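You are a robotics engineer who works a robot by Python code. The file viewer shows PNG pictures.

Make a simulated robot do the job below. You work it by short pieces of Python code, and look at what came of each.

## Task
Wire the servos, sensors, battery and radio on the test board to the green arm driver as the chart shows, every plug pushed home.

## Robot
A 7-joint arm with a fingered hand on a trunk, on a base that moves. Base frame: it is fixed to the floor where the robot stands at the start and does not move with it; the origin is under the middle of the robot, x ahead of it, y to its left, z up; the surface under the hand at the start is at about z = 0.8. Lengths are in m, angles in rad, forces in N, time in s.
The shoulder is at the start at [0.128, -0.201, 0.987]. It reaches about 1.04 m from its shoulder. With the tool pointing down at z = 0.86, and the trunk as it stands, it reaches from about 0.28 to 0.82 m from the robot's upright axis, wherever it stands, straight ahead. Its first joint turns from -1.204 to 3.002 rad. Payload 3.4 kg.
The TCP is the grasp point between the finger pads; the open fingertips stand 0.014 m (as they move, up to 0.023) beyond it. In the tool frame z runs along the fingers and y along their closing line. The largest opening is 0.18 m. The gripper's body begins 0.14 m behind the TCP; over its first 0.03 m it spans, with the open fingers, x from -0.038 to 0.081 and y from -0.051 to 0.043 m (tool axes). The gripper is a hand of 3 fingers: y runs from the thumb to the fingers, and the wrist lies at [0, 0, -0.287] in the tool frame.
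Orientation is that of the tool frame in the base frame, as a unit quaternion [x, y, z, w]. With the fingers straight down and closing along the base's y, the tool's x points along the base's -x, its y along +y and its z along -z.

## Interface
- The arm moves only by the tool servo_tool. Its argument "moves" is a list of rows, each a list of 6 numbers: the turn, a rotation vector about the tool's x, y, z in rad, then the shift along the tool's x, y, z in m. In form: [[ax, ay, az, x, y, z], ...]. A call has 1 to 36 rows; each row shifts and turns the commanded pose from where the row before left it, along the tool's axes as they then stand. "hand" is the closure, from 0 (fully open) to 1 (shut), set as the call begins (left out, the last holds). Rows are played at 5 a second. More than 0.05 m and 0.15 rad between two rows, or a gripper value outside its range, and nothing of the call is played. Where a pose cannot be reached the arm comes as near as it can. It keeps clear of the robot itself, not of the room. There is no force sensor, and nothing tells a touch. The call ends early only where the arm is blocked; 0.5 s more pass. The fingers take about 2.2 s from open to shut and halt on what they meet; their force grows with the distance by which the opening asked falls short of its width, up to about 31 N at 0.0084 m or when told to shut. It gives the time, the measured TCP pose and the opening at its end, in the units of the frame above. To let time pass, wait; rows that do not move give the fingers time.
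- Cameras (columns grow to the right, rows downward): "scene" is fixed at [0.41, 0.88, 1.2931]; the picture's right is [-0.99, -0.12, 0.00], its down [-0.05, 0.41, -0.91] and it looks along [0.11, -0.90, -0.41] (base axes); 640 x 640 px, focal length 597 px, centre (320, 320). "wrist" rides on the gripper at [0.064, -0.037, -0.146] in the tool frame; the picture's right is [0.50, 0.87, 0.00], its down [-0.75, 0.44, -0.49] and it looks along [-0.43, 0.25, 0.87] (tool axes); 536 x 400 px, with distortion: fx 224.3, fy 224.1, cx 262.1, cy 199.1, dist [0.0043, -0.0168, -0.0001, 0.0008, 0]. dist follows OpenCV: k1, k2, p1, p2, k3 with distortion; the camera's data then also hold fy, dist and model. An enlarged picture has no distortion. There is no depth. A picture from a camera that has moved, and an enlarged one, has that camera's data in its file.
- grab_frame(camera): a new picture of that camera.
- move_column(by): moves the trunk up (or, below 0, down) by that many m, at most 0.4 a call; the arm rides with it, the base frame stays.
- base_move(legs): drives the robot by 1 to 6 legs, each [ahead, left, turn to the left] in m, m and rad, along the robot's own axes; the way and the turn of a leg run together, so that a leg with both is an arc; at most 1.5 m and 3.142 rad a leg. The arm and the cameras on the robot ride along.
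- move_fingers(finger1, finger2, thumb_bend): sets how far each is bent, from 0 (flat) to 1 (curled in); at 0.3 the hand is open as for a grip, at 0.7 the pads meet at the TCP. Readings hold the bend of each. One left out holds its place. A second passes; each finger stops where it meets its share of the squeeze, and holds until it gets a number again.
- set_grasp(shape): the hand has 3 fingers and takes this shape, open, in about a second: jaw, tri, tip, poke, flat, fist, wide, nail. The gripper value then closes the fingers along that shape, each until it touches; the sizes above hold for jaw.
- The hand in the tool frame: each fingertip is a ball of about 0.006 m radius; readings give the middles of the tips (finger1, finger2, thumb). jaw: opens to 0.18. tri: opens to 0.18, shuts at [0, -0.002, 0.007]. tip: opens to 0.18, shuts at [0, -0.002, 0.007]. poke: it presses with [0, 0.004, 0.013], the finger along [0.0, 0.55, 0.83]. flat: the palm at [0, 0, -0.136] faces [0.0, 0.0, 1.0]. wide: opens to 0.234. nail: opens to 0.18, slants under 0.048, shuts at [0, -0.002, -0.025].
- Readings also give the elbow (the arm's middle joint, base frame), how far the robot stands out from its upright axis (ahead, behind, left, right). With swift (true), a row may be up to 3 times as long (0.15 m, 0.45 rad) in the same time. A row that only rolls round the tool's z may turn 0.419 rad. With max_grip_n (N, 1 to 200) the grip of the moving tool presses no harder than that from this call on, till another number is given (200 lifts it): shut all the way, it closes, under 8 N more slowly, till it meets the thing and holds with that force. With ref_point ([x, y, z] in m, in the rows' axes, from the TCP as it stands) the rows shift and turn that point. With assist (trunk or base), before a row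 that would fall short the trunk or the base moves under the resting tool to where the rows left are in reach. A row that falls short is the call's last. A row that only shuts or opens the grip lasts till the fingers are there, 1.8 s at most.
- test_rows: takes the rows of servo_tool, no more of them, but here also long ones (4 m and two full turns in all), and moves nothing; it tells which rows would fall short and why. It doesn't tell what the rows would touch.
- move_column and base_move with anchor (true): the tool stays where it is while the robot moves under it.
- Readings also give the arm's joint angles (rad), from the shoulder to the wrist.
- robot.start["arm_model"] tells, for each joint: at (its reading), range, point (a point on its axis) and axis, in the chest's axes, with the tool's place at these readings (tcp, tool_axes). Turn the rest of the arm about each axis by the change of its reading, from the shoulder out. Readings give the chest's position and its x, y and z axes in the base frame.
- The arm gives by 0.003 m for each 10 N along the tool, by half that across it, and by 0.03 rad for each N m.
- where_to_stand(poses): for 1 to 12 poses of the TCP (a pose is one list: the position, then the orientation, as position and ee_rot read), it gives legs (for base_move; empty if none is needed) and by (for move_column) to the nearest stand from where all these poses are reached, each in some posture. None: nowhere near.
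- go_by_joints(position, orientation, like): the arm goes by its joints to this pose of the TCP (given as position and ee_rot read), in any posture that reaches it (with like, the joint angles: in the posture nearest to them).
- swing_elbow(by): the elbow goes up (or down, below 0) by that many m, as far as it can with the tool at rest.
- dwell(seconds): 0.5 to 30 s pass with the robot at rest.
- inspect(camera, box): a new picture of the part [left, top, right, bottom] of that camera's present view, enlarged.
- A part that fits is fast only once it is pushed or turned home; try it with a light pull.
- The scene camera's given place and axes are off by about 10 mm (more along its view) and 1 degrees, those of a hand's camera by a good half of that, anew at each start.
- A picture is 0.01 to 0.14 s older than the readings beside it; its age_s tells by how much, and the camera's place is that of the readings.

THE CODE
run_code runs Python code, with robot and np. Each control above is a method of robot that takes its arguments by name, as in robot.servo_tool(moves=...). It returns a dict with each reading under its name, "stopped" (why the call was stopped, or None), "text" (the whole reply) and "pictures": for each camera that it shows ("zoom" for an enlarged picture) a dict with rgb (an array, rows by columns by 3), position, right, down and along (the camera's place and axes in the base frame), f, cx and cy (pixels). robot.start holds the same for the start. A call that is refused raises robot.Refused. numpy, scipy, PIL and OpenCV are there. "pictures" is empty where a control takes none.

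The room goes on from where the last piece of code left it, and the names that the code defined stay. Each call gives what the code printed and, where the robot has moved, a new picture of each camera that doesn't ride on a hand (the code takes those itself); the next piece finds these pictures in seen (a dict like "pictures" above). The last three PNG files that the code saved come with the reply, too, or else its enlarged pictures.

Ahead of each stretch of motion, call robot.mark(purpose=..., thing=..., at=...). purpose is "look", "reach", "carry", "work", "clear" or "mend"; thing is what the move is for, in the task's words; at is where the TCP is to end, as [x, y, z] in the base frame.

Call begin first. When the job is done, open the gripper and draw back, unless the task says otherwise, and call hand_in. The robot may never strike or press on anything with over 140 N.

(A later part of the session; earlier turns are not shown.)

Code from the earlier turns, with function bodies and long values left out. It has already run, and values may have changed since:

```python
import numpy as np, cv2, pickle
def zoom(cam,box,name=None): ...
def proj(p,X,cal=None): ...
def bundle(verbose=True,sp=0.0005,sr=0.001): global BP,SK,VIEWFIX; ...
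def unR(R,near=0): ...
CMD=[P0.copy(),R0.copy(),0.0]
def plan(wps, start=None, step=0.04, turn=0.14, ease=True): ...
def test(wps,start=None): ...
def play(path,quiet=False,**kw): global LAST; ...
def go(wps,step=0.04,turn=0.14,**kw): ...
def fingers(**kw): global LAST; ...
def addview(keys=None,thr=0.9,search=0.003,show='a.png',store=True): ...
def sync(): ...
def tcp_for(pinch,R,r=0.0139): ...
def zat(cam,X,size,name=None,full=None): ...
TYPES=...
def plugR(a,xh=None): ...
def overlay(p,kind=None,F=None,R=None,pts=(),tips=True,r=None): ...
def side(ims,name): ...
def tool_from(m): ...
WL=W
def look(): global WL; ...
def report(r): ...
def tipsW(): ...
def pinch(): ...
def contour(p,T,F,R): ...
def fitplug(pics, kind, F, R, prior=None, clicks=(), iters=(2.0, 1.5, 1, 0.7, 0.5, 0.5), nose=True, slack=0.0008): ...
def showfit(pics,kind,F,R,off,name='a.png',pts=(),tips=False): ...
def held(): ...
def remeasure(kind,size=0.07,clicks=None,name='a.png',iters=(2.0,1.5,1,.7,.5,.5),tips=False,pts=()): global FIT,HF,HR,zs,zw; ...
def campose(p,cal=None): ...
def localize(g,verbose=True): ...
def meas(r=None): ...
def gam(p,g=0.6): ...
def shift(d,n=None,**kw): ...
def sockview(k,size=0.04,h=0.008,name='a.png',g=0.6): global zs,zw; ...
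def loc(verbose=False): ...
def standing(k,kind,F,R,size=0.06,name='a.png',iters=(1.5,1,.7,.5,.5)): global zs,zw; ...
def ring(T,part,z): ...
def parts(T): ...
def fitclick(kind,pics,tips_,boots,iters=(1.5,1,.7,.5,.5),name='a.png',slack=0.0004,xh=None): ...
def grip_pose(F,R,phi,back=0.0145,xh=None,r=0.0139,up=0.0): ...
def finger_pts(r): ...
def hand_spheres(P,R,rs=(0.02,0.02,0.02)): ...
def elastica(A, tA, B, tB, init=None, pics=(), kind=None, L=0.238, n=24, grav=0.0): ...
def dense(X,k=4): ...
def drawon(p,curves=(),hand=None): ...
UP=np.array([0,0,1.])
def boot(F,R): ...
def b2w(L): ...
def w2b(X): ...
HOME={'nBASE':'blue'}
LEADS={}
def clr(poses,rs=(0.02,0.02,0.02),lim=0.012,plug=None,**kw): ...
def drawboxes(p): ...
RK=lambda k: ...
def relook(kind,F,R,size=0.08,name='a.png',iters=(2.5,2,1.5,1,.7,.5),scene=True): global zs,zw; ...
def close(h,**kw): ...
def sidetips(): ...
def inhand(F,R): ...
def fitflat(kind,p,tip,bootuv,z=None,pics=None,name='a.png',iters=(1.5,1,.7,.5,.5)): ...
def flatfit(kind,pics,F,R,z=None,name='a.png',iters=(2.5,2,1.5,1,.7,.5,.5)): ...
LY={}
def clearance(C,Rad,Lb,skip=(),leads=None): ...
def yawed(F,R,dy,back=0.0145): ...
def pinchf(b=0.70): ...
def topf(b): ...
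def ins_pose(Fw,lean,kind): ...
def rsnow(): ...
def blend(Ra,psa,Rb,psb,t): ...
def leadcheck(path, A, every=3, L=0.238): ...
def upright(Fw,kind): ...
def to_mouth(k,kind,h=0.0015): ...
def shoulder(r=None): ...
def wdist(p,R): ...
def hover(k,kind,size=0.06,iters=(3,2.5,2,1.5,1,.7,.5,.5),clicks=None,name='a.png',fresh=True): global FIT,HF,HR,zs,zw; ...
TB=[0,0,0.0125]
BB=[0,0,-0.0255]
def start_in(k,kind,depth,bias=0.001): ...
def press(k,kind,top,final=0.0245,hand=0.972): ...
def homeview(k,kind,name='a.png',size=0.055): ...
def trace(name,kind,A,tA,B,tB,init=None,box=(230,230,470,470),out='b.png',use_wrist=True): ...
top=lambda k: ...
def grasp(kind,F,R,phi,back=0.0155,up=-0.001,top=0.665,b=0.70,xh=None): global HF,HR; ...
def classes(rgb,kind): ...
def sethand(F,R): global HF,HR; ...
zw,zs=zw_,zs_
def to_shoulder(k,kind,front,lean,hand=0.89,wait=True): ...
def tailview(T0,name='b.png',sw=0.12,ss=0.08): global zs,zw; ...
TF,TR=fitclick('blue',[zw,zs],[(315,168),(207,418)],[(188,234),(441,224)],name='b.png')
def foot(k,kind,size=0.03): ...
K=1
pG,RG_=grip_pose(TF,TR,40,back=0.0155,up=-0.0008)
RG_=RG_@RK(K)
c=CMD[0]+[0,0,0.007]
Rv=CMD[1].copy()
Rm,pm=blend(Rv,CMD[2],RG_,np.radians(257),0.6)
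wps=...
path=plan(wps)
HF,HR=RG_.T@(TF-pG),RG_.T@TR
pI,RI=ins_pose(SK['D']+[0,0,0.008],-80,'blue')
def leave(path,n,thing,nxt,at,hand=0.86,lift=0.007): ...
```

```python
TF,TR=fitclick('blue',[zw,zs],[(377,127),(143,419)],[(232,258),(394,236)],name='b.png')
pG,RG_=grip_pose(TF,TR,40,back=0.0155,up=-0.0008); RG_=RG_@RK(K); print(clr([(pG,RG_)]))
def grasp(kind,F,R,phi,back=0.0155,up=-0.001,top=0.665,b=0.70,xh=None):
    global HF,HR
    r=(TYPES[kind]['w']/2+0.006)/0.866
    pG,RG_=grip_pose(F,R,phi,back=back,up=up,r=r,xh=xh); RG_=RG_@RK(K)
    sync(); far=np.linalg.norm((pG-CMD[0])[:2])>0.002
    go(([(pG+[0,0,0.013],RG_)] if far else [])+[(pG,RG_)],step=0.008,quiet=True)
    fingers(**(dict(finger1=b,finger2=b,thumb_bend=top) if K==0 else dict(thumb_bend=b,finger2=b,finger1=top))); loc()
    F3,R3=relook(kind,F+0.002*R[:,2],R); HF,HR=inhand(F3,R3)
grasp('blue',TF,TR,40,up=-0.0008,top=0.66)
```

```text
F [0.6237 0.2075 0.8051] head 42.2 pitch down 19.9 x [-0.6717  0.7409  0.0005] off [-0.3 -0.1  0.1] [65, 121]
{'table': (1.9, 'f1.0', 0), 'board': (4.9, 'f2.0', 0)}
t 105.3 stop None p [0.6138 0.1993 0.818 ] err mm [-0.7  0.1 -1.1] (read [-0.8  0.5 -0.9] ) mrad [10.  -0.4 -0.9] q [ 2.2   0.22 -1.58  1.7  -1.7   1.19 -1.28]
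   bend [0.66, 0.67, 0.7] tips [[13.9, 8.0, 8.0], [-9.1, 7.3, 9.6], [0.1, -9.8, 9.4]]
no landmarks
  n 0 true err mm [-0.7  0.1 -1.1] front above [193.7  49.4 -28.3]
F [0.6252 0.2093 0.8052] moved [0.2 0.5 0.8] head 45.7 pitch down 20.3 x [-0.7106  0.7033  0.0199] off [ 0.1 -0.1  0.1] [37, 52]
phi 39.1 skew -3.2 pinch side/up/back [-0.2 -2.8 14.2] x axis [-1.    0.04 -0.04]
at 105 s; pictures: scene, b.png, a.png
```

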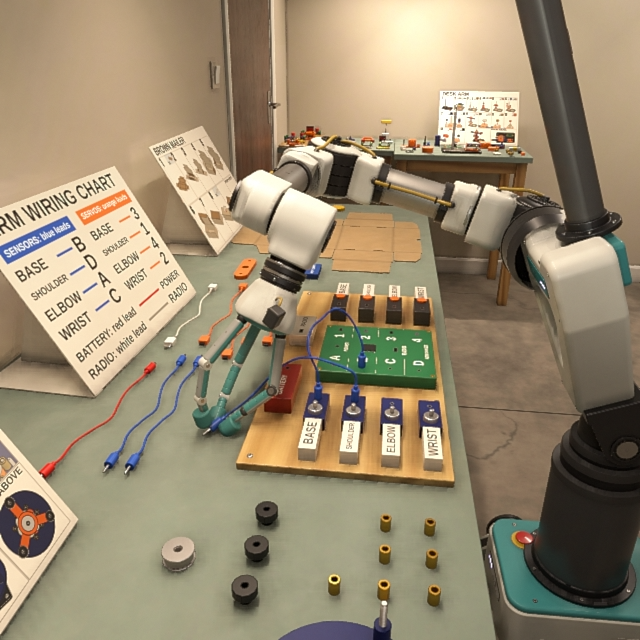

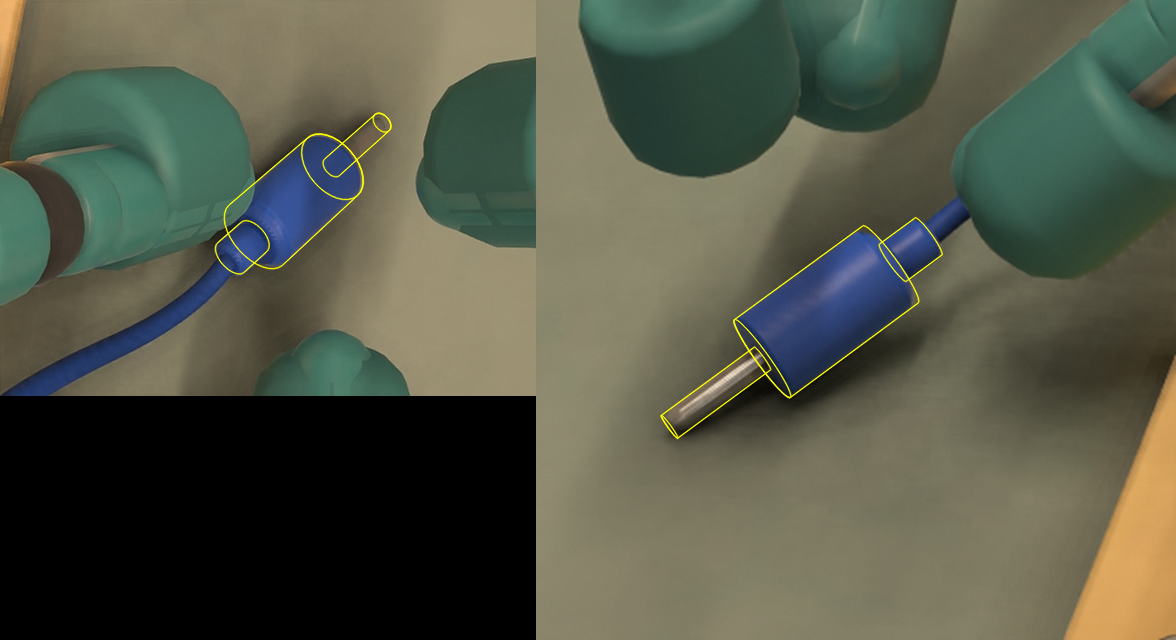

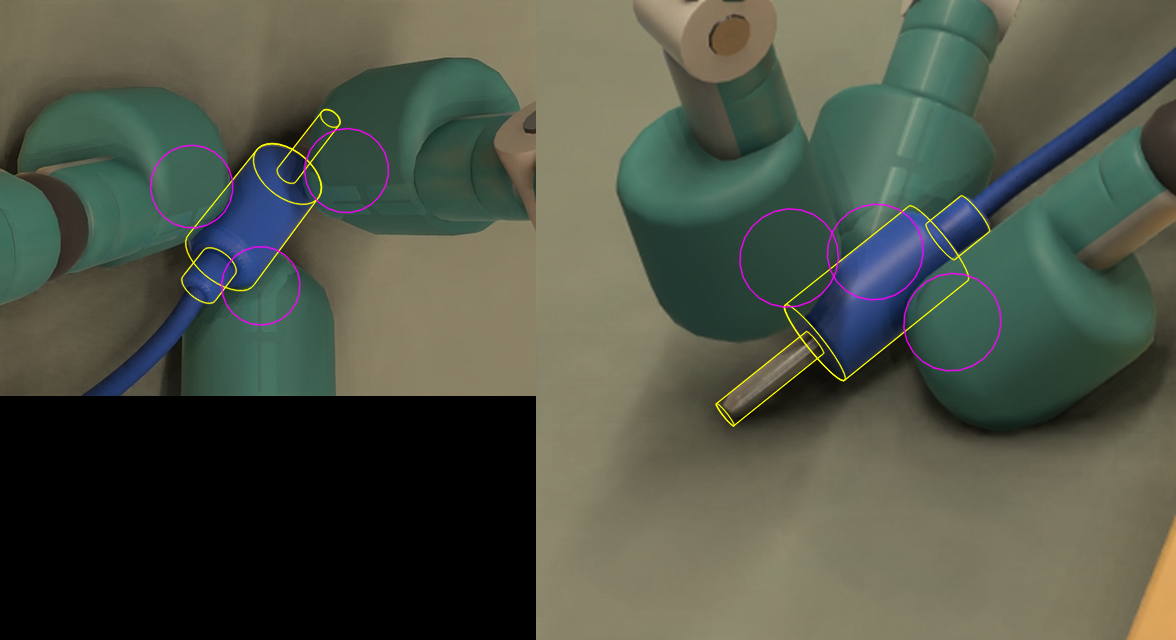

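```python
def leadcheck(path,A,every=2,L=0.238):
    out=[]
    for ps in path[::-1][::every][::-1]:
        B,tB=boot(ps[0]+ps[1]@HF,ps[1]@HR); X=elastica(A,UP,B,tB,n=14,L=L); C,Rad,Lb=hand_spheres(ps[0],ps[1],rsnow())
        D=np.linalg.norm(C[:,None]-dense(X)[None,:-5],axis=2).min(1)-Rad; d=np.diff(X,axis=0); l=np.linalg.norm(d,axis=1); T=np.r_[[UP],d/l[:,None],[-tB]]
        out.append(f'{np.linalg.norm(A-B):.3f}/r{1e3*L/14/np.linalg.norm(np.diff(T,axis=0),axis=1).max():.0f}/{D.min()*1e3:.0f}{Lb[D.argmin()]}')
    return out
tgt=SK['D']
pI,RI=ins_pose(tgt+[0,0,0.0195],-80,'blue'); B_=lambda t:blend(CMD[1],CMD[2],RI,np.radians(130),t)
wps=[(np.array([0.603,0.19,0.875]),*B_(0.05)),(np.array([0.545,0.15,0.975]),*B_(0.3)),(np.array([0.45,0.10,1.005]),*B_(0.65)),(np.array([0.365,0.07,0.955]),*B_(0.95)),(pI+[0,0,0.015],RI,130),(pI,RI)]
path=plan(wps,step=0.03); print(len(path),clr(path[1:],rs=rsnow(),plug='blue',skip=['b2'],lim=0.025),test(wps+[(pI-[0,0,0.014],RI)])); print(leadcheck(path,top('nSH')))
```

```text
22 {'driver': (5.8, 'tip', 20)} (7, 'every row is in reach')
['0.174/r62/17f1.0', '0.161/r59/17f1.0', '0.158/r57/18f1.0', '0.155/r53/17f1.0', '0.155/r49/17f1.0', '0.158/r43/16f1.0', '0.161/r35/18f1.0', '0.157/r33/18f2.0', '0.150/r40/15f2.0', '0.143/r54/17f2.0', '0.135/r57/19f2.0']
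at 105 s; pictures: scene
```

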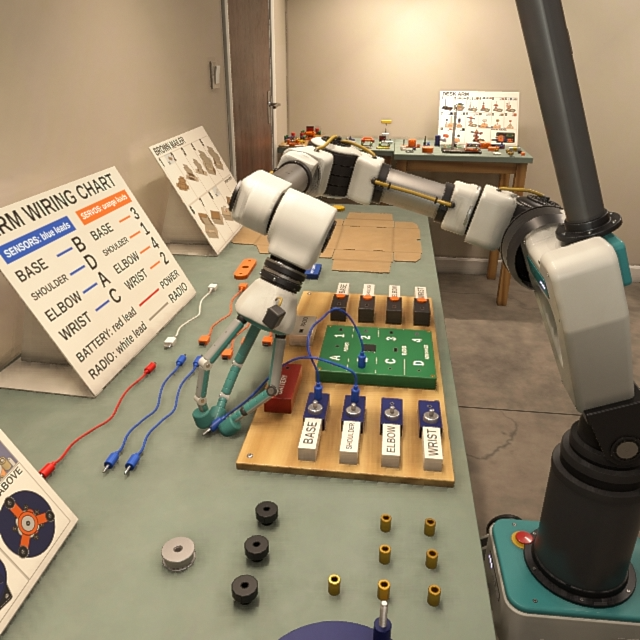

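```python
robot.mark(purpose='carry',thing='second blue lead to driver socket D',at=pI.tolist())
play(path[:17]); loc()
def inair(kind,name='a.png',iters=(3,2.5,2,1.5,1,.7,.5,.5),clicks=(),fresh=True,size=0.07):
    global zw,zs,HF,HR
    F,R=held(); P,Rt=meas(); pn=P+Rt@sidetips().mean(0); xv=(Rt@RK(K).T)[:,0]; u0=(pn-F)@np.cross(xv,R[:,2])
    if fresh: c=F-0.004*R[:,2]; zw=zat('wrist',c,size*1.1,full=WL); zs=zat('scene',c,size)
    def pr(F,R):
        d=pn-F; a=R[:,2]; u=np.cross(xv,a); u/=np.linalg.norm(u); return np.array([d@np.cross(a,u)/0.0008,(d@u-u0)/0.0015])
    cl=[(dict(w=zw,s=zs)[c],L,uv) for c,L,uv in clicks]
    F,R,off,n=fitplug([zw,zs],kind,F,R,iters=iters,slack=0.0004,prior=pr,clicks=cl); print(np.round(off*1e3,1),n); HF,HR=inhand(F,R); showfit([zw,zs],kind,F,R,off,name)
inair('blue')
```

```text
t 109.3 stop None p [0.3898 0.0807 0.9771] err mm [-1.7  1.3 -3. ] (read [-0.5  1.3 -3.8] ) mrad [1.6 3.5 2.9] q [ 2.32  0.7  -1.37  2.1  -0.94  1.18  0.51]
   bend [0.66, 0.67, 0.7] tips [[13.9, 8.0, 8.0], [-9.1, 7.3, 9.6], [-0.6, -11.5, 9.4]]
  n 6 true err mm [-0.5  1.5 -4. ] front above [ 56.6  22.3 122.8]
[-0.5 -0.1  0.3] [25, 67]
phi 40.2 skew -2.7 pinch side/up/back [-0.2 -3.4 14.5] x axis [-1.    0.04 -0.03]
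at 109 s; pictures: scene, a.png
```

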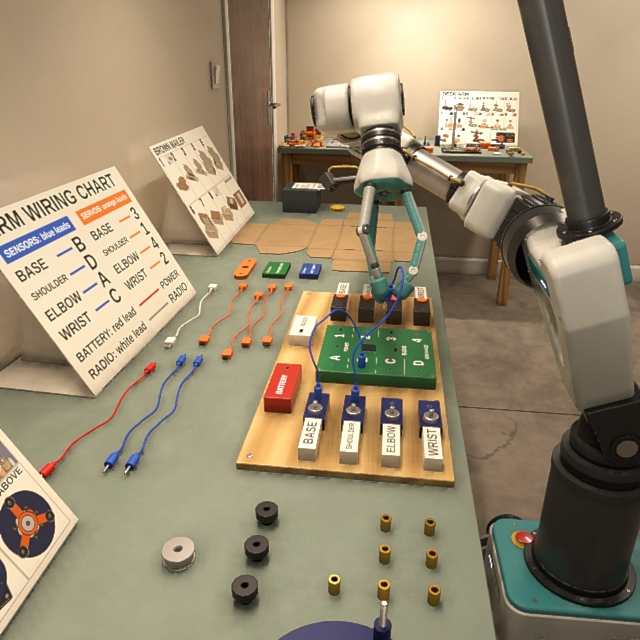

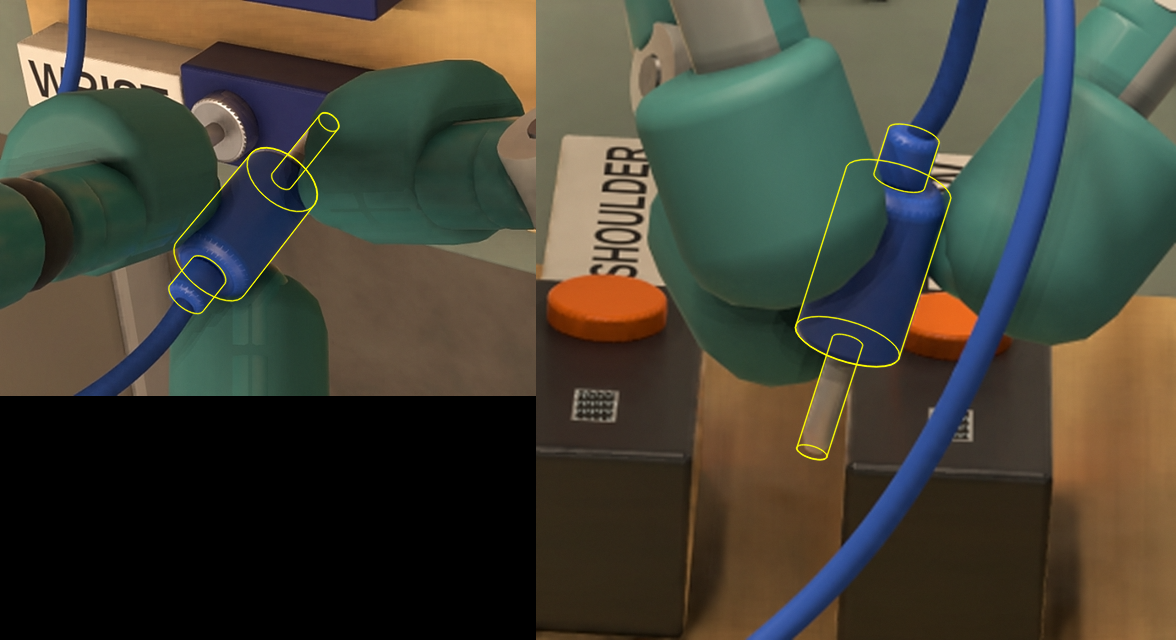

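```python
sync(); pI,RI=ins_pose(tgt+[0,0,0.018],-80,'blue')
wps=[(pI+[0.002,0,0.025],RI,130),(pI,RI)]; path=plan(wps,step=0.03); print(clr(path,rs=rsnow(),plug='blue',skip=['b2']),wdist(pI,RI))
play(path); hover('D','blue',iters=(2,1.5,1,.7,.5,.5))
```

```text
{'driver': (4.3, 'tip', 5)} 0.28201893986031007
t 111.1 stop None p [0.3351 0.0583 0.8735] err mm [-1.9  0.3  2.8] (read [ 0.8 -0.3  3.4] ) mrad [ 4.3  0.7 -5.4] q [ 2.17  0.87 -1.51  2.39 -1.09  0.95  0.79]
   bend [0.66, 0.67, 0.7] tips [[13.9, 8.0, 8.0], [-9.1, 7.3, 9.6], [-0.6, -11.5, 9.4]]
  n 3 true err mm [-0.7  0.4  2. ] front above [-0.7  0.5 20. ]
phi 40.6 skew -1.9 pinch side/up/back [-0.4 -2.8 14.6] x axis [-1.    0.03 -0.02]
tip offset [-1.5  0.8  5.9] top leans [0.7 0.3]  [24, 29]
at 111 s; pictures: scene, a.png
```

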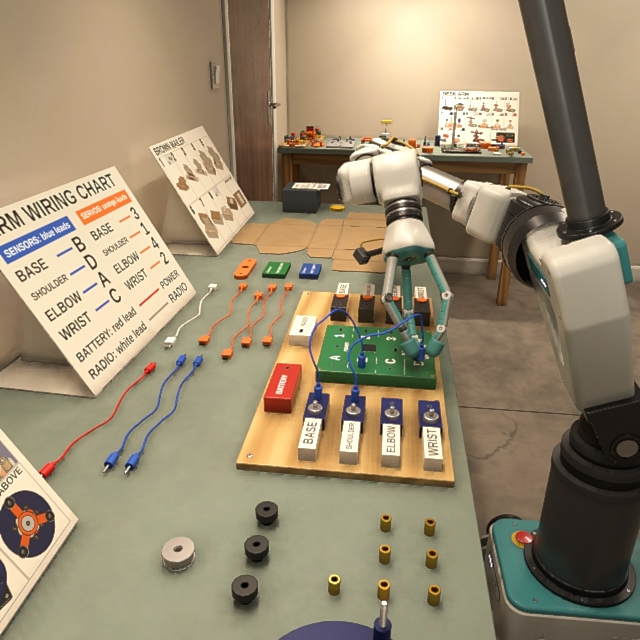

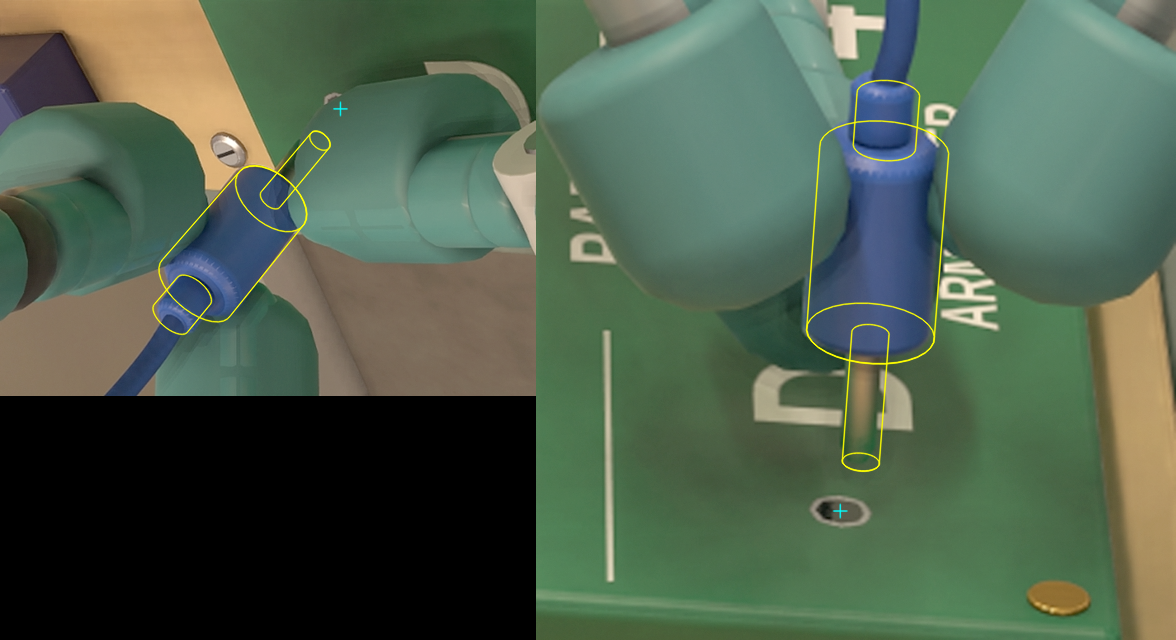

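```python
def hover(k,kind,size=0.06,iters=(2,1.5,1,.7,.5,.5),clicks=None,name='a.png',fresh=True):
    global zw,zs,HF,HR,FIT
    if fresh:
        loc(); c=SK[k]+[0,0,0.021 if kind=='blue' else 0.017]; zw=zat('wrist',c,size*1.25,full=WL); zs=zat('scene',c,size)
    F0,R0h=held(); T=TYPES[kind]
    cl=[(dict(w=zw,s=zs)[c],L,uv) for c,L,uv in clicks or ()]
    def pr(F,R): return np.r_[((F-0.014*R[:,2])-(F0-0.014*R0h[:,2]))/0.0012,(R[:,2]-R0h[:,2])/0.07]
    F,R,off,n=fitplug([zw,zs],kind,F0,R0h,iters=iters,slack=0.0003,clicks=cl,prior=pr); F=F+off*0.7; HF,HR=inhand(F,R); FIT=(F,R)
    x=R[:,0]; yaw=(np.degrees(np.arctan2(x[1],x[0])-np.pi/2-BP[2])+90)%180-90
    print('tip offset',np.round((F+T['nl']*R[:,2]-SK[k])*1e3,1),'top leans',np.round(-np.degrees(R[:2,2]),1),'' if T['round'] else f'yaw {yaw:.1f}',n,'off',np.round(off*1e3,1))
    side([overlay(gam(p,0.7),kind,F,R,pts=[SK[k]],tips=False) for p in (zw,zs)],name)
hover('D','blue',fresh=False,iters=(1,.7,.5,.5),clicks=[('s',TB,(321,450)),('s',BB,(348,84)),('w',BB,(170,323))])
```

```text
phi 37.6 skew -2.5 pinch side/up/back [-0.2 -2.9 13.7] x axis [-1.    0.03 -0.03]
tip offset [-1.   2.3  6.7] top leans [ 0.5 -2.8]  [27, 31] off [ 0.3  0.1 -0.2]
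at 111 s; pictures: a.png
```

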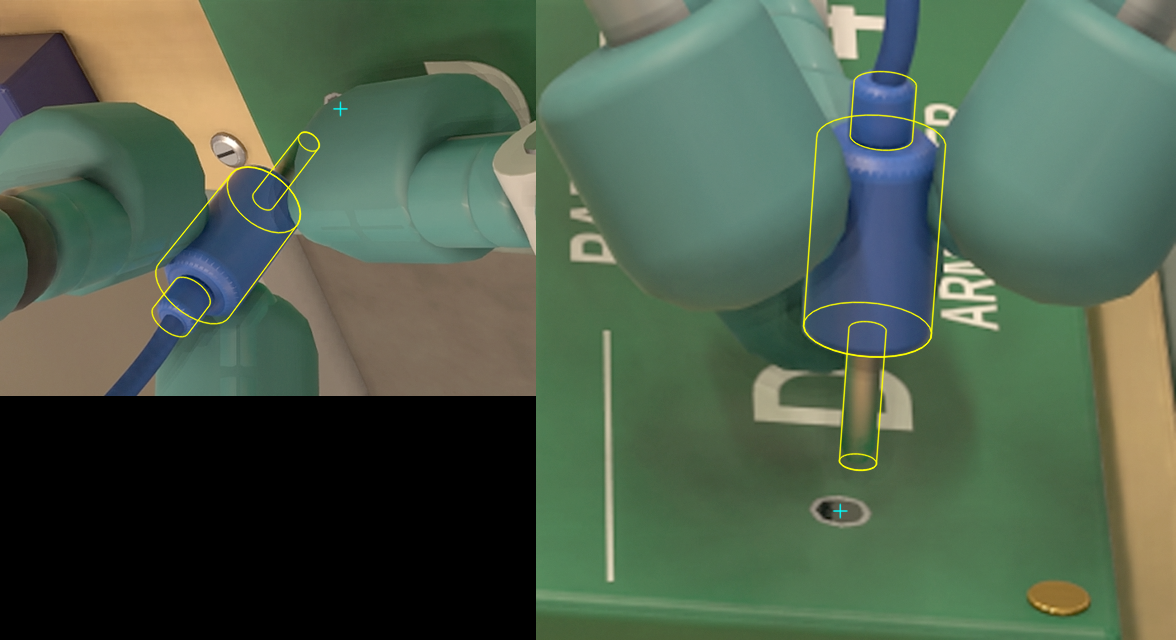

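```python
z=zat('wrist',tgt+[0,0,0.014],0.04,full=WL)
side([gam(z,0.5)['rgb'],overlay(gam(z,0.5),'blue',*FIT,pts=[tgt],tips=False)],'a.png')
g=addview(store=False,show='b.png',thr=0.93); localize(g)
```

```text
fix [-0.2 -1.3 -0.2  0.9  0.7 -1.4] {'4': 0.03, 'C': 0.06, 'nEL': 0.03}
at 111 s; pictures: a.png, b.png
```

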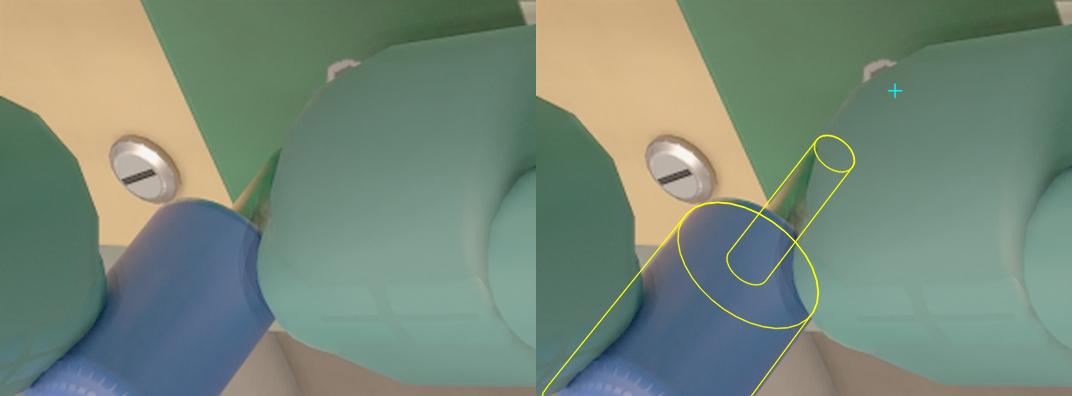

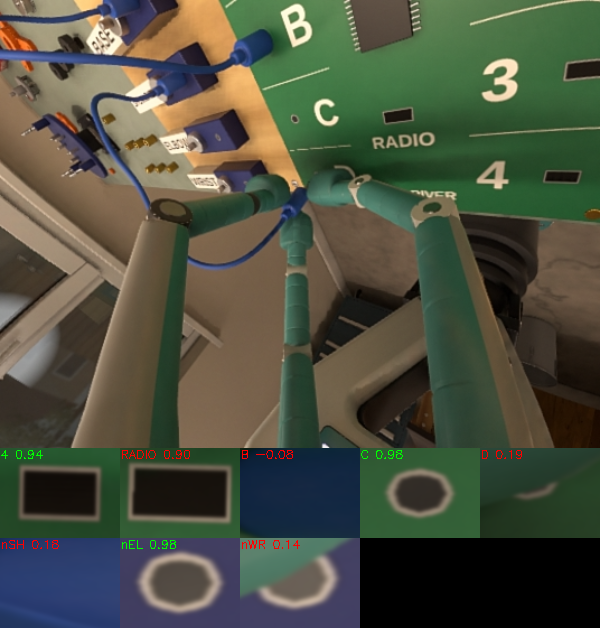

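```python
sethand(FIT[0]+[0,-0.0003,0],FIT[1])
robot.mark(purpose='work',thing='blue plug into driver socket D',at=(meas()[0]-[0,0,0.014]).tolist())
start_in('D','blue',0.0075,bias=0.0); loc()
F1,R1=standing('D','blue',tgt+[0,0,0.008],plugR([0,0,-1],[0,1,0]),iters=(2.5,2,1.5,1,.7,.5)); inhand(F1,R1);
```

```text
t 112.2 stop None p [0.3371 0.0565 0.8607] err mm [-0.2 -0.   2.1] (read [ 1.  -1.3  0.4] ) mrad [ 3.8  0.6 -1.1] q [ 2.14  0.88 -1.53  2.4  -1.12  0.94  0.78]
   bend [0.66, 0.67, 0.7] tips [[13.9, 8.0, 8.0], [-10.2, 6.1, 9.7], [-0.6, -11.5, 9.4]]
  n 2 true err mm [-0.1  0.1  1. ] front above [ 0.1 -0.6  7.5]
front [ 0.1 -0.7  8.4] top leans deg [ 1.4 -4.2] [15, 1]
phi 36.2 skew -1.9 pinch side/up/back [-0.3 -4.3 13.2] x axis [-0.17  0.8   0.58]
at 112 s; pictures: scene, a.png
```

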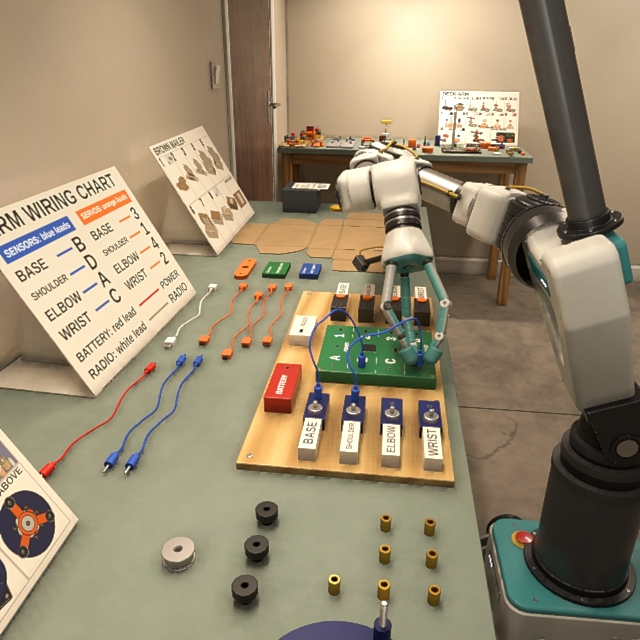

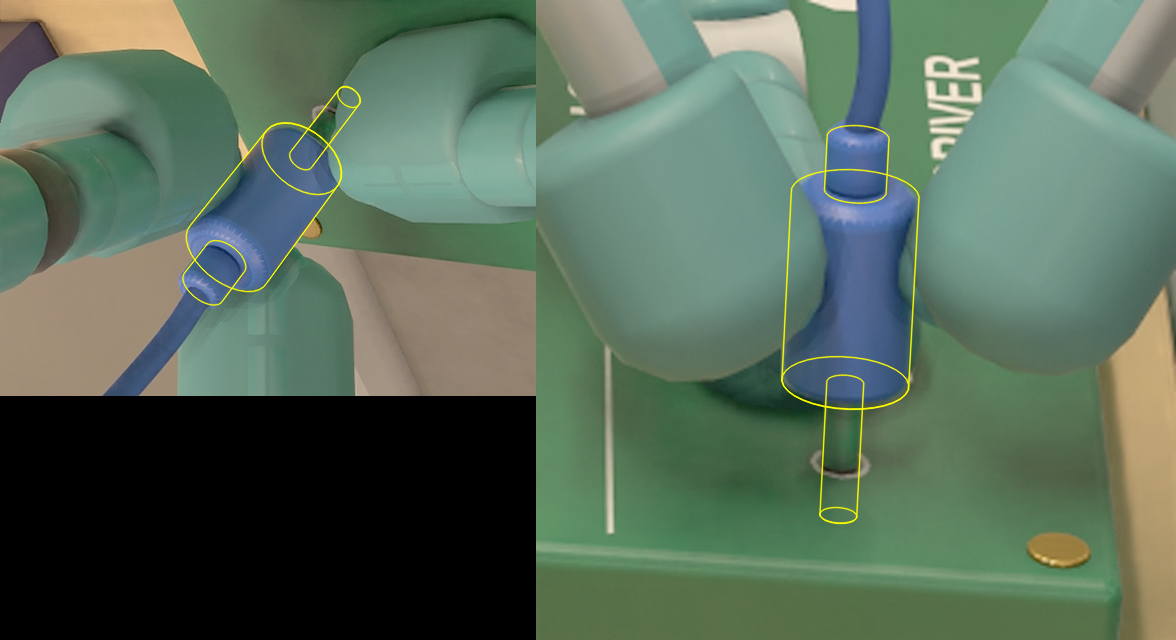

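```python
def seat(k,kind,front,lean,final=0.0245,name='a.png',hand=0.89,ph=0.972):
    global F1,R1
    to_shoulder(k,kind,front,lean,hand=hand); loc()
    F1,R1=standing(k,kind,SK[k]+[0,0,front],plugR([0,0,-1],[-np.sin(BP[2]),np.cos(BP[2]),0]),iters=(2.5,2,1.5,1,.7,.5),name='b.png')
    ok=classes(zs['rgb'],kind)[1]; U=proj(zs,np.array([F1-R1[:,2]*t for t in (0.001,0.003,0.005)])).astype(int)
    seen_=max(ok[v,u] for u,v in U); U=proj(zw,np.array([F1-R1[:,2]*t for t in (0.02,0.024)])).astype(int); ok=classes(zw['rgb'],kind)[1]; seen2=max(ok[v,u] for u,v in U)
    if max(seen_,seen2)<0.5 or abs(R1[2,2])<0.985: print('NOT standing?',seen_,seen2); return
    press(k,kind,F1-0.02*R1[:,2],final=final,hand=ph); loc(); print('tcp over socket',np.round((meas()[0]-SK[k])*1e3,1)); homeview(k,kind,name); HOME[k]=kind
seat('D','blue',0.0084,-90)
```

```text
t 114.6 stop None p [0.3347 0.0631 0.8756] err mm [-0.4 -1.5 -2.4] (read [ 0.7  0.4 -1.9] ) mrad [-2.  -0.1 -0.4] q [ 2.6   0.27 -1.64  2.1  -0.96  1.37  1.22]
   bend [0.66, 0.66, 0.66] tips [[13.9, 8.0, 8.0], [-13.9, 8.1, 8.0], [-0.1, -16.3, 7.4]]
  n 3 true err mm [-0.5 -0.3 -2.8] front above [-0.5 -6.  22.4]
front [ 0.2 -0.9  8.4] top leans deg [ 0.7 -4.5] [2, 10]
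t 116.6 stop None p [0.3364 0.0629 0.8615] err mm [ 1.2 -1.   2.6] (read [ 1.8 -1.4  1.6] ) mrad [-2.3  2.7 -2.4] q [ 2.58  0.26 -1.66  2.11 -0.99  1.35  1.23]
   bend [0.68, 0.68, 0.69] tips [[9.1, 6.3, 7.8], [-9.3, 5.8, 8.7], [-0.1, -10.2, 7.4]]
  n 3 true err mm [ 0.7 -0.4  1.9] front above [ 0.7 -6.7  8. ]
tcp over socket [ 0.8 -1.  26.4]
at 117 s; pictures: scene, b.png, a.png
```

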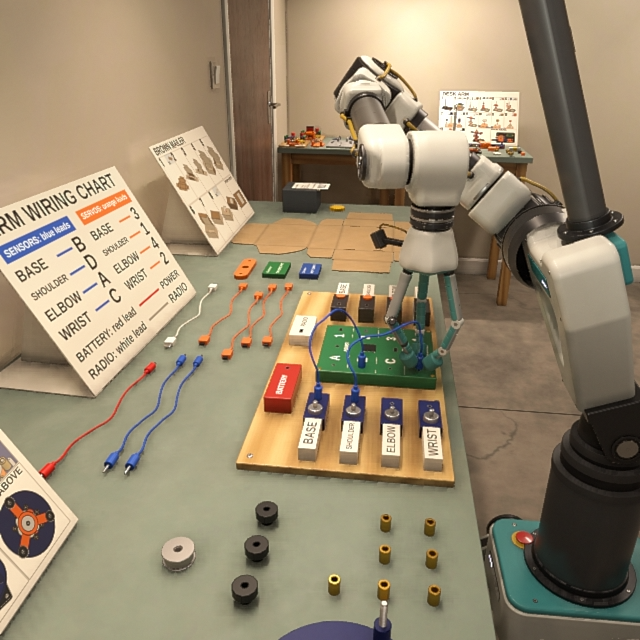

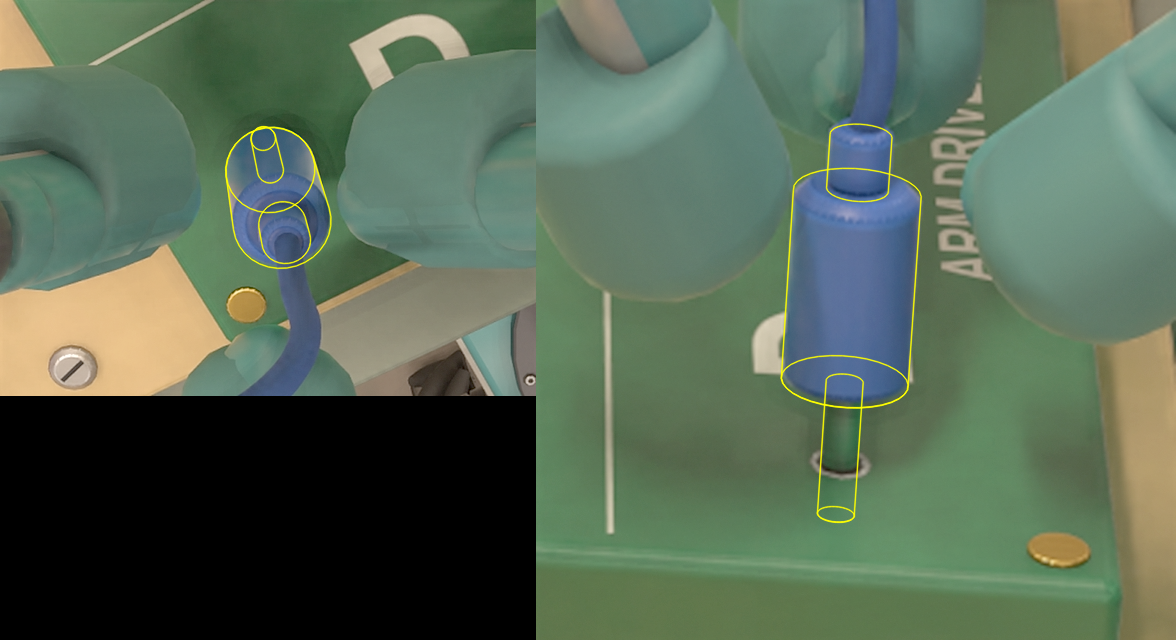

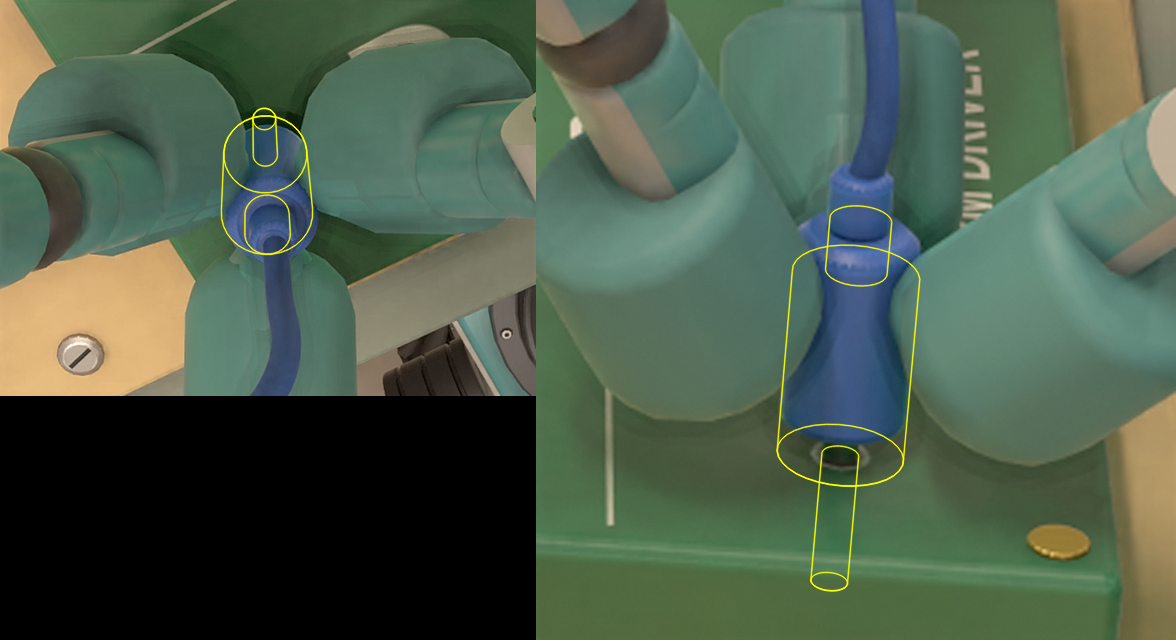

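```python
HOME.pop('D')
robot.mark(purpose='mend',thing='press blue plug home in socket D',at=(tgt+[0,0,0.03]).tolist())
c=CMD[0].copy(); e=np.r_[tgt[:2]+[0,-0.001],tgt[2]+0.0045+0.020+0.0085+0.007]
play([(c+[0,0,0.002],CMD[1],CMD[2]),((c+e)/2,CMD[1],CMD[2]),(e,CMD[1],CMD[2])],hand=0.91); loc(); print(np.round((tipsW()-tgt)*1e3,1))
def press(k,kind,top,final=0.0245,hand=0.972):
    sync(); c=CMD[0].copy(); R=CMD[1]; ps=CMD[2]; need=top[2]+0.0072+0.007
    a=np.array([top[0],top[1],max(c[2],need)]); e=np.array([*(SK[k][:2]*0.75+a[:2]*0.25),SK[k][2]+final])
    if need-c[2]>0.0008: play([(a,R,ps)],quiet=True)
    n=int(np.ceil((a[2]-e[2])/0.004))
    play([(a,R,ps),(a,R,ps)]+[(a+(e-a)*(i+1)/n,R,ps) for i in range(n)],hand=hand)
press('D','blue',tgt+[0,-0.001,0.0245]); loc(); print('tcp over socket',np.round((meas()[0]-tgt)*1e3,1)); homeview('D','blue')
```

```text
t 117.7 stop None p [0.3346 0.0634 0.8752] err mm [-0.5 -0.2  0.8] (read [ 1.3 -0.1  1.1] ) mrad [ 0.4  2.9 -0.2] q [ 2.6   0.27 -1.64  2.1  -0.96  1.37  1.22]
   bend [0.66, 0.66, 0.66] tips [[12.7, 6.6, 7.3], [-12.5, 7.1, 6.3], [-0.1, -14.5, 7.9]]
  n 3 true err mm [ 0.4 -0.3 -0.2] front above [ 0.3 -6.9 21.4]
[[  1.  -15.5  32.5]
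 [-12.    6.   33.5]
 [ 12.9   6.1  31.9]]
t 119.6 stop None p [0.3353 0.0657 0.8639] err mm [0.3 1.4 5. ] (read [0.9 0.2 4. ] ) mrad [-1.4  0.7 -2.4] q [ 2.58  0.26 -1.65  2.11 -0.98  1.36  1.23]
   bend [0.69, 0.69, 0.69] tips [[7.3, 4.4, 7.0], [-8.6, 4.0, 7.1], [0.2, -8.8, 7.1]]
  n 2 true err mm [0.9 0.1 5. ] front above [ 0.7 -5.8 11.1]
tcp over socket [ 0.9 -0.2 29.5]
at 120 s; pictures: scene, a.png
```

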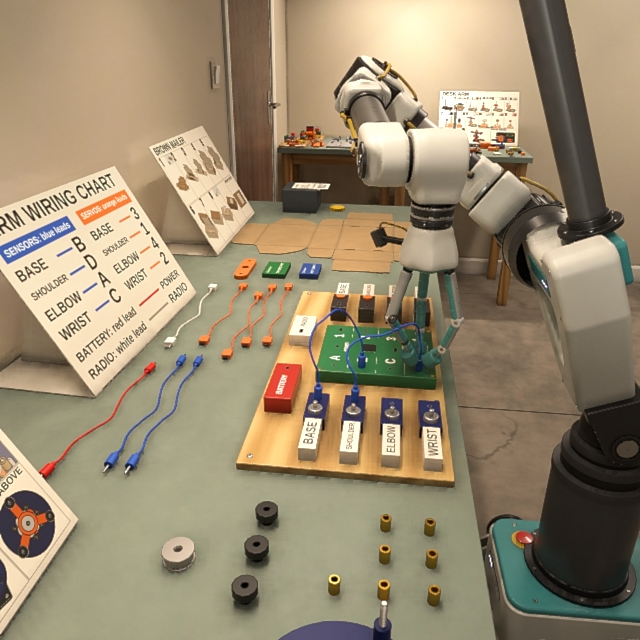

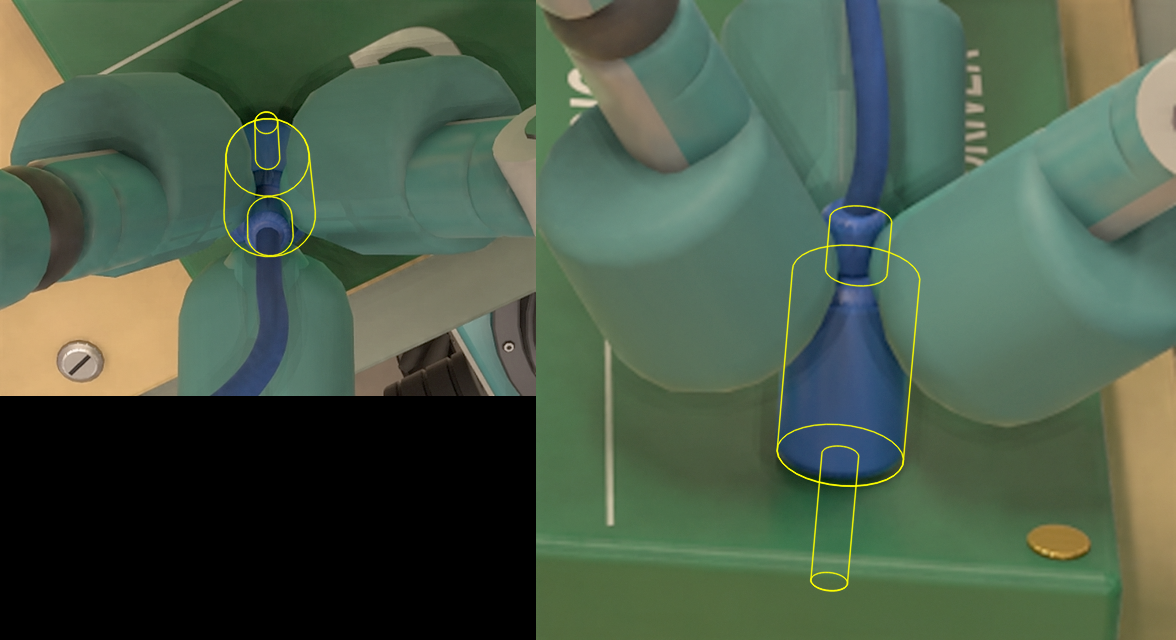

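```python
f0=foot('D','blue')
shift([0,0.0003,-0.0025],1); loc(); print('tcp over socket',np.round((meas()[0]-tgt)*1e3,1))
side([f0,foot('D','blue'),foot('B','blue')],'a.png')
```

```text
t 120.4 stop None p [0.3351 0.0658 0.8589] err mm [0.1 1.2 2.5] (read [ 0.6 -0.9  3. ] ) mrad [-1.6  1.1 -1.3] q [ 2.58  0.26 -1.66  2.11 -0.99  1.35  1.24]
   bend [0.68, 0.68, 0.69] tips [[9.3, 6.1, 8.7], [-10.7, 6.1, 7.8], [-0.3, -11.2, 7.9]]
  n 2 true err mm [ 0.7 -0.1  2.5] front above [ 0.6 -5.8  6.1]
tcp over socket [ 0.7 -0.1 24.5]
at 120 s; pictures: scene, a.png
```

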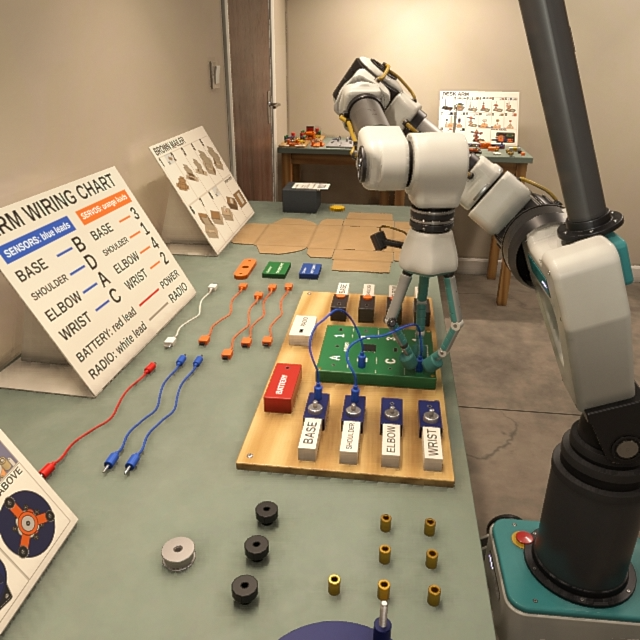

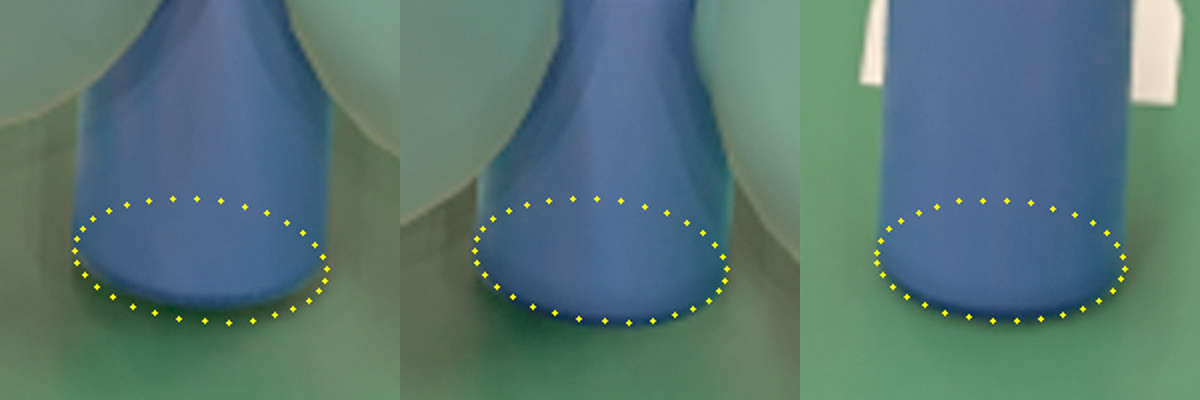

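```python
HOME['D']='blue'
trace('b2','blue',top('nSH'),UP,top('D'),UP,init=[[0.43,0.15,0.90],[0.39,0.115,0.93],[0.345,0.09,0.92]],box=(270,260,470,460)); print(LEADS['b2'][::3])
```

```text
[[0.4293 0.1584 0.8579]
 [0.4383 0.1517 0.885 ]
 [0.4377 0.1329 0.9066]
 [0.4134 0.1194 0.9152]
 [0.3853 0.1104 0.9188]
 [0.3606 0.0946 0.9231]
 [0.3442 0.0719 0.9153]
 [0.3357 0.0625 0.8894]
 [0.3351 0.0646 0.8599]]
at 120 s; pictures: b.png
```

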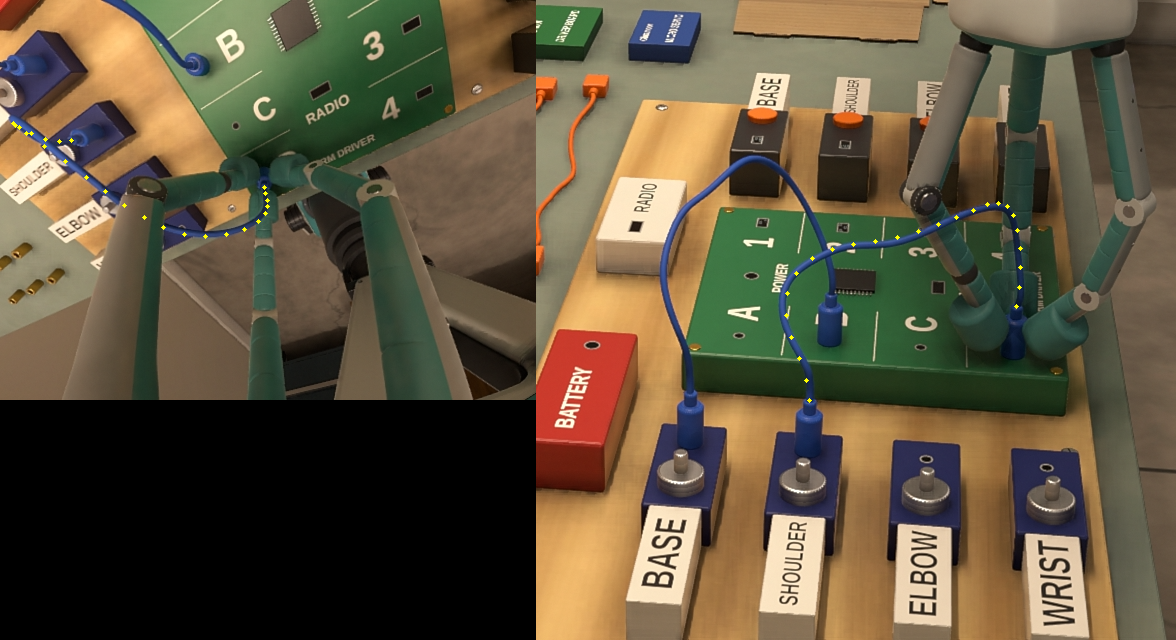

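```python
c=CMD[0]+[0,0,0.008]; Rv=CMD[1].copy(); print(np.degrees(CMD[2]))
out_=[(c+[0,-0.002,0.014],Rv),(c+[0.005,-0.025,0.06],Rv)]
for key,K_,near in (('b3f',1,120),('b3n',0,180),('b3n',1,300)):
  for phi in (42,48):
    kind,F,R=LY[key]; p,Rg=grip_pose(F,R,phi,back=0.0155,up=-0.001); Rg=Rg@RK(K_)
    print(key,K_,phi,clr([(p,Rg)],rs=(0.018,)*3,skip=[key],lim=0.01),round(wdist(p,Rg),3),test(out_+[(np.array([0.5,0.0,0.98]),*blend(Rv,CMD[2],Rg,np.radians(near),0.4)),(p+[0,0,0.06],Rg,near),(p,Rg)]))
```

```text
120.00560169983379
b3f 1 42 {'table': (-2.4, 'f1.0', 0), 'b4f': (-0.7, 'f2.0', 0)} 0.724 (5, 'would fall short: row 5 (row 5: joint 2, 6 at its end (1 is at the shoulder); short by 0.023 m and 0.017 rad; another posture of the arm reaches the last pose; with assist the robot looks for a place from which the rows are in reach)')
b3f 1 48 {'table': (-2.2, 'f1.0', 0), 'b4f': (-0.8, 'f2.0', 0)} 0.711 (5, 'every row is in reach')
b3n 0 42 {'table': (-2.5, 'f0.0', 0), 'b4n': (-1.5, 'f0.0', 0)} 0.633 (6, 'every row is in reach')
b3n 0 48 {'table': (-2.3, 'f0.0', 0), 'b4n': (-1.6, 'f0.0', 0)} 0.644 (6, 'every row is in reach')
b3n 1 42 {'table': (-2.5, 'f1.0', 0), 'b4n': (-1.5, 'f1.0', 0)} 0.633 (10, 'every row is in reach')
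b3n 1 48 {'table': (-2.3, 'f1.0', 0), 'b4n': (-1.6, 'f1.0', 0)} 0.644 (10, 'every row is in reach')
at 120 s; pictures: scene
```

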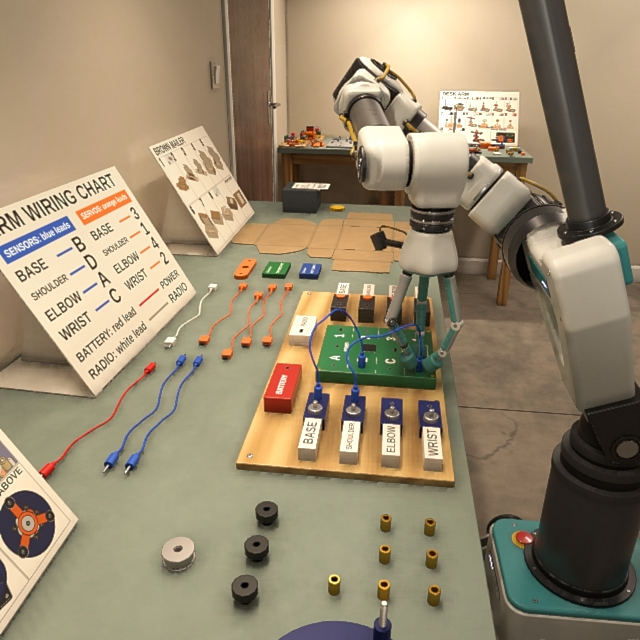

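```python
kind,F,R=LY['b3f']
for dy,phi in ((0,46),(4,44),(4,46),(8,43),(8,45),(12,42)):
    p,Rg=grip_pose(*yawed(F,R,dy),phi,back=0.0155,up=-0.001); Rg=Rg@RK(1)
    print(dy,phi,clr([(p,Rg)],rs=(0.018,)*3,skip=['b3f'],lim=0.01),round(wdist(p,Rg),3),test(out_+[(np.array([0.5,0.0,0.98]),*blend(Rv,CMD[2],Rg,np.radians(120),0.4)),(p+[0,0,0.06],Rg,120),(p+[0,0,0.02],Rg),(p+[0.002,0.003,-0.003],Rg)])[1][:110])
```

```text
0 46 {'table': (-2.3, 'f1.0', 0), 'b4f': (-0.8, 'f2.0', 0)} 0.715 every row is in reach
4 44 {'table': (-2.3, 'f1.0', 0), 'b4f': (0.4, 'f2.0', 0)} 0.708 every row is in reach
4 46 {'table': (-2.3, 'f1.0', 0), 'b4f': (0.4, 'f2.0', 0)} 0.704 every row is in reach
8 43 {'table': (-2.4, 'f1.0', 0), 'b4f': (1.7, 'f2.0', 0)} 0.698 every row is in reach
8 45 {'table': (-2.3, 'f1.0', 0), 'b4f': (1.7, 'f2.0', 0)} 0.694 every row is in reach
12 42 {'table': (-2.4, 'f1.0', 0), 'b4f': (2.7, 'f2.0', 0)} 0.687 every row is in reach
at 120 s; pictures: scene
```

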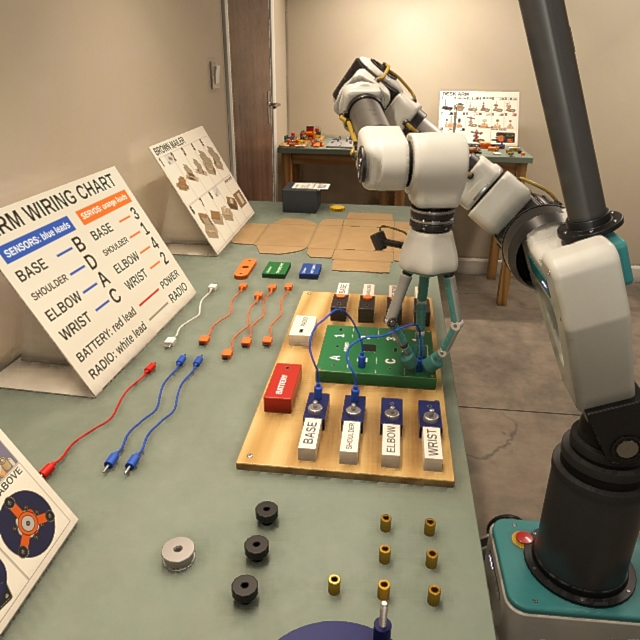

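```python
K=1; kind,TF,TR=LY['b3f']
pG,RG_=grip_pose(*yawed(TF,TR,7),43,back=0.0155,up=-0.001); RG_=RG_@RK(1)
wps=out_+[(np.array([0.5,-0.01,0.955]),*blend(Rv,CMD[2],RG_,np.radians(120),0.3)),(pG+[-0.01,0,0.07],RG_,120),(pG+[0,0,0.02],RG_)]
path=plan(wps); print(len(path),clr(path[1:],lim=0.02,skip=['D']),test(wps))
```

```text
14 {'lead b2': (8.6, 'f2.0', 0), 'table': (16.9, 'f1.0', 12), 'b3f': (11.8, 'f2.0', 12), 'b4f': (8.8, 'f2.0', 12)} (5, 'every row is in reach')
at 120 s; pictures: scene
```

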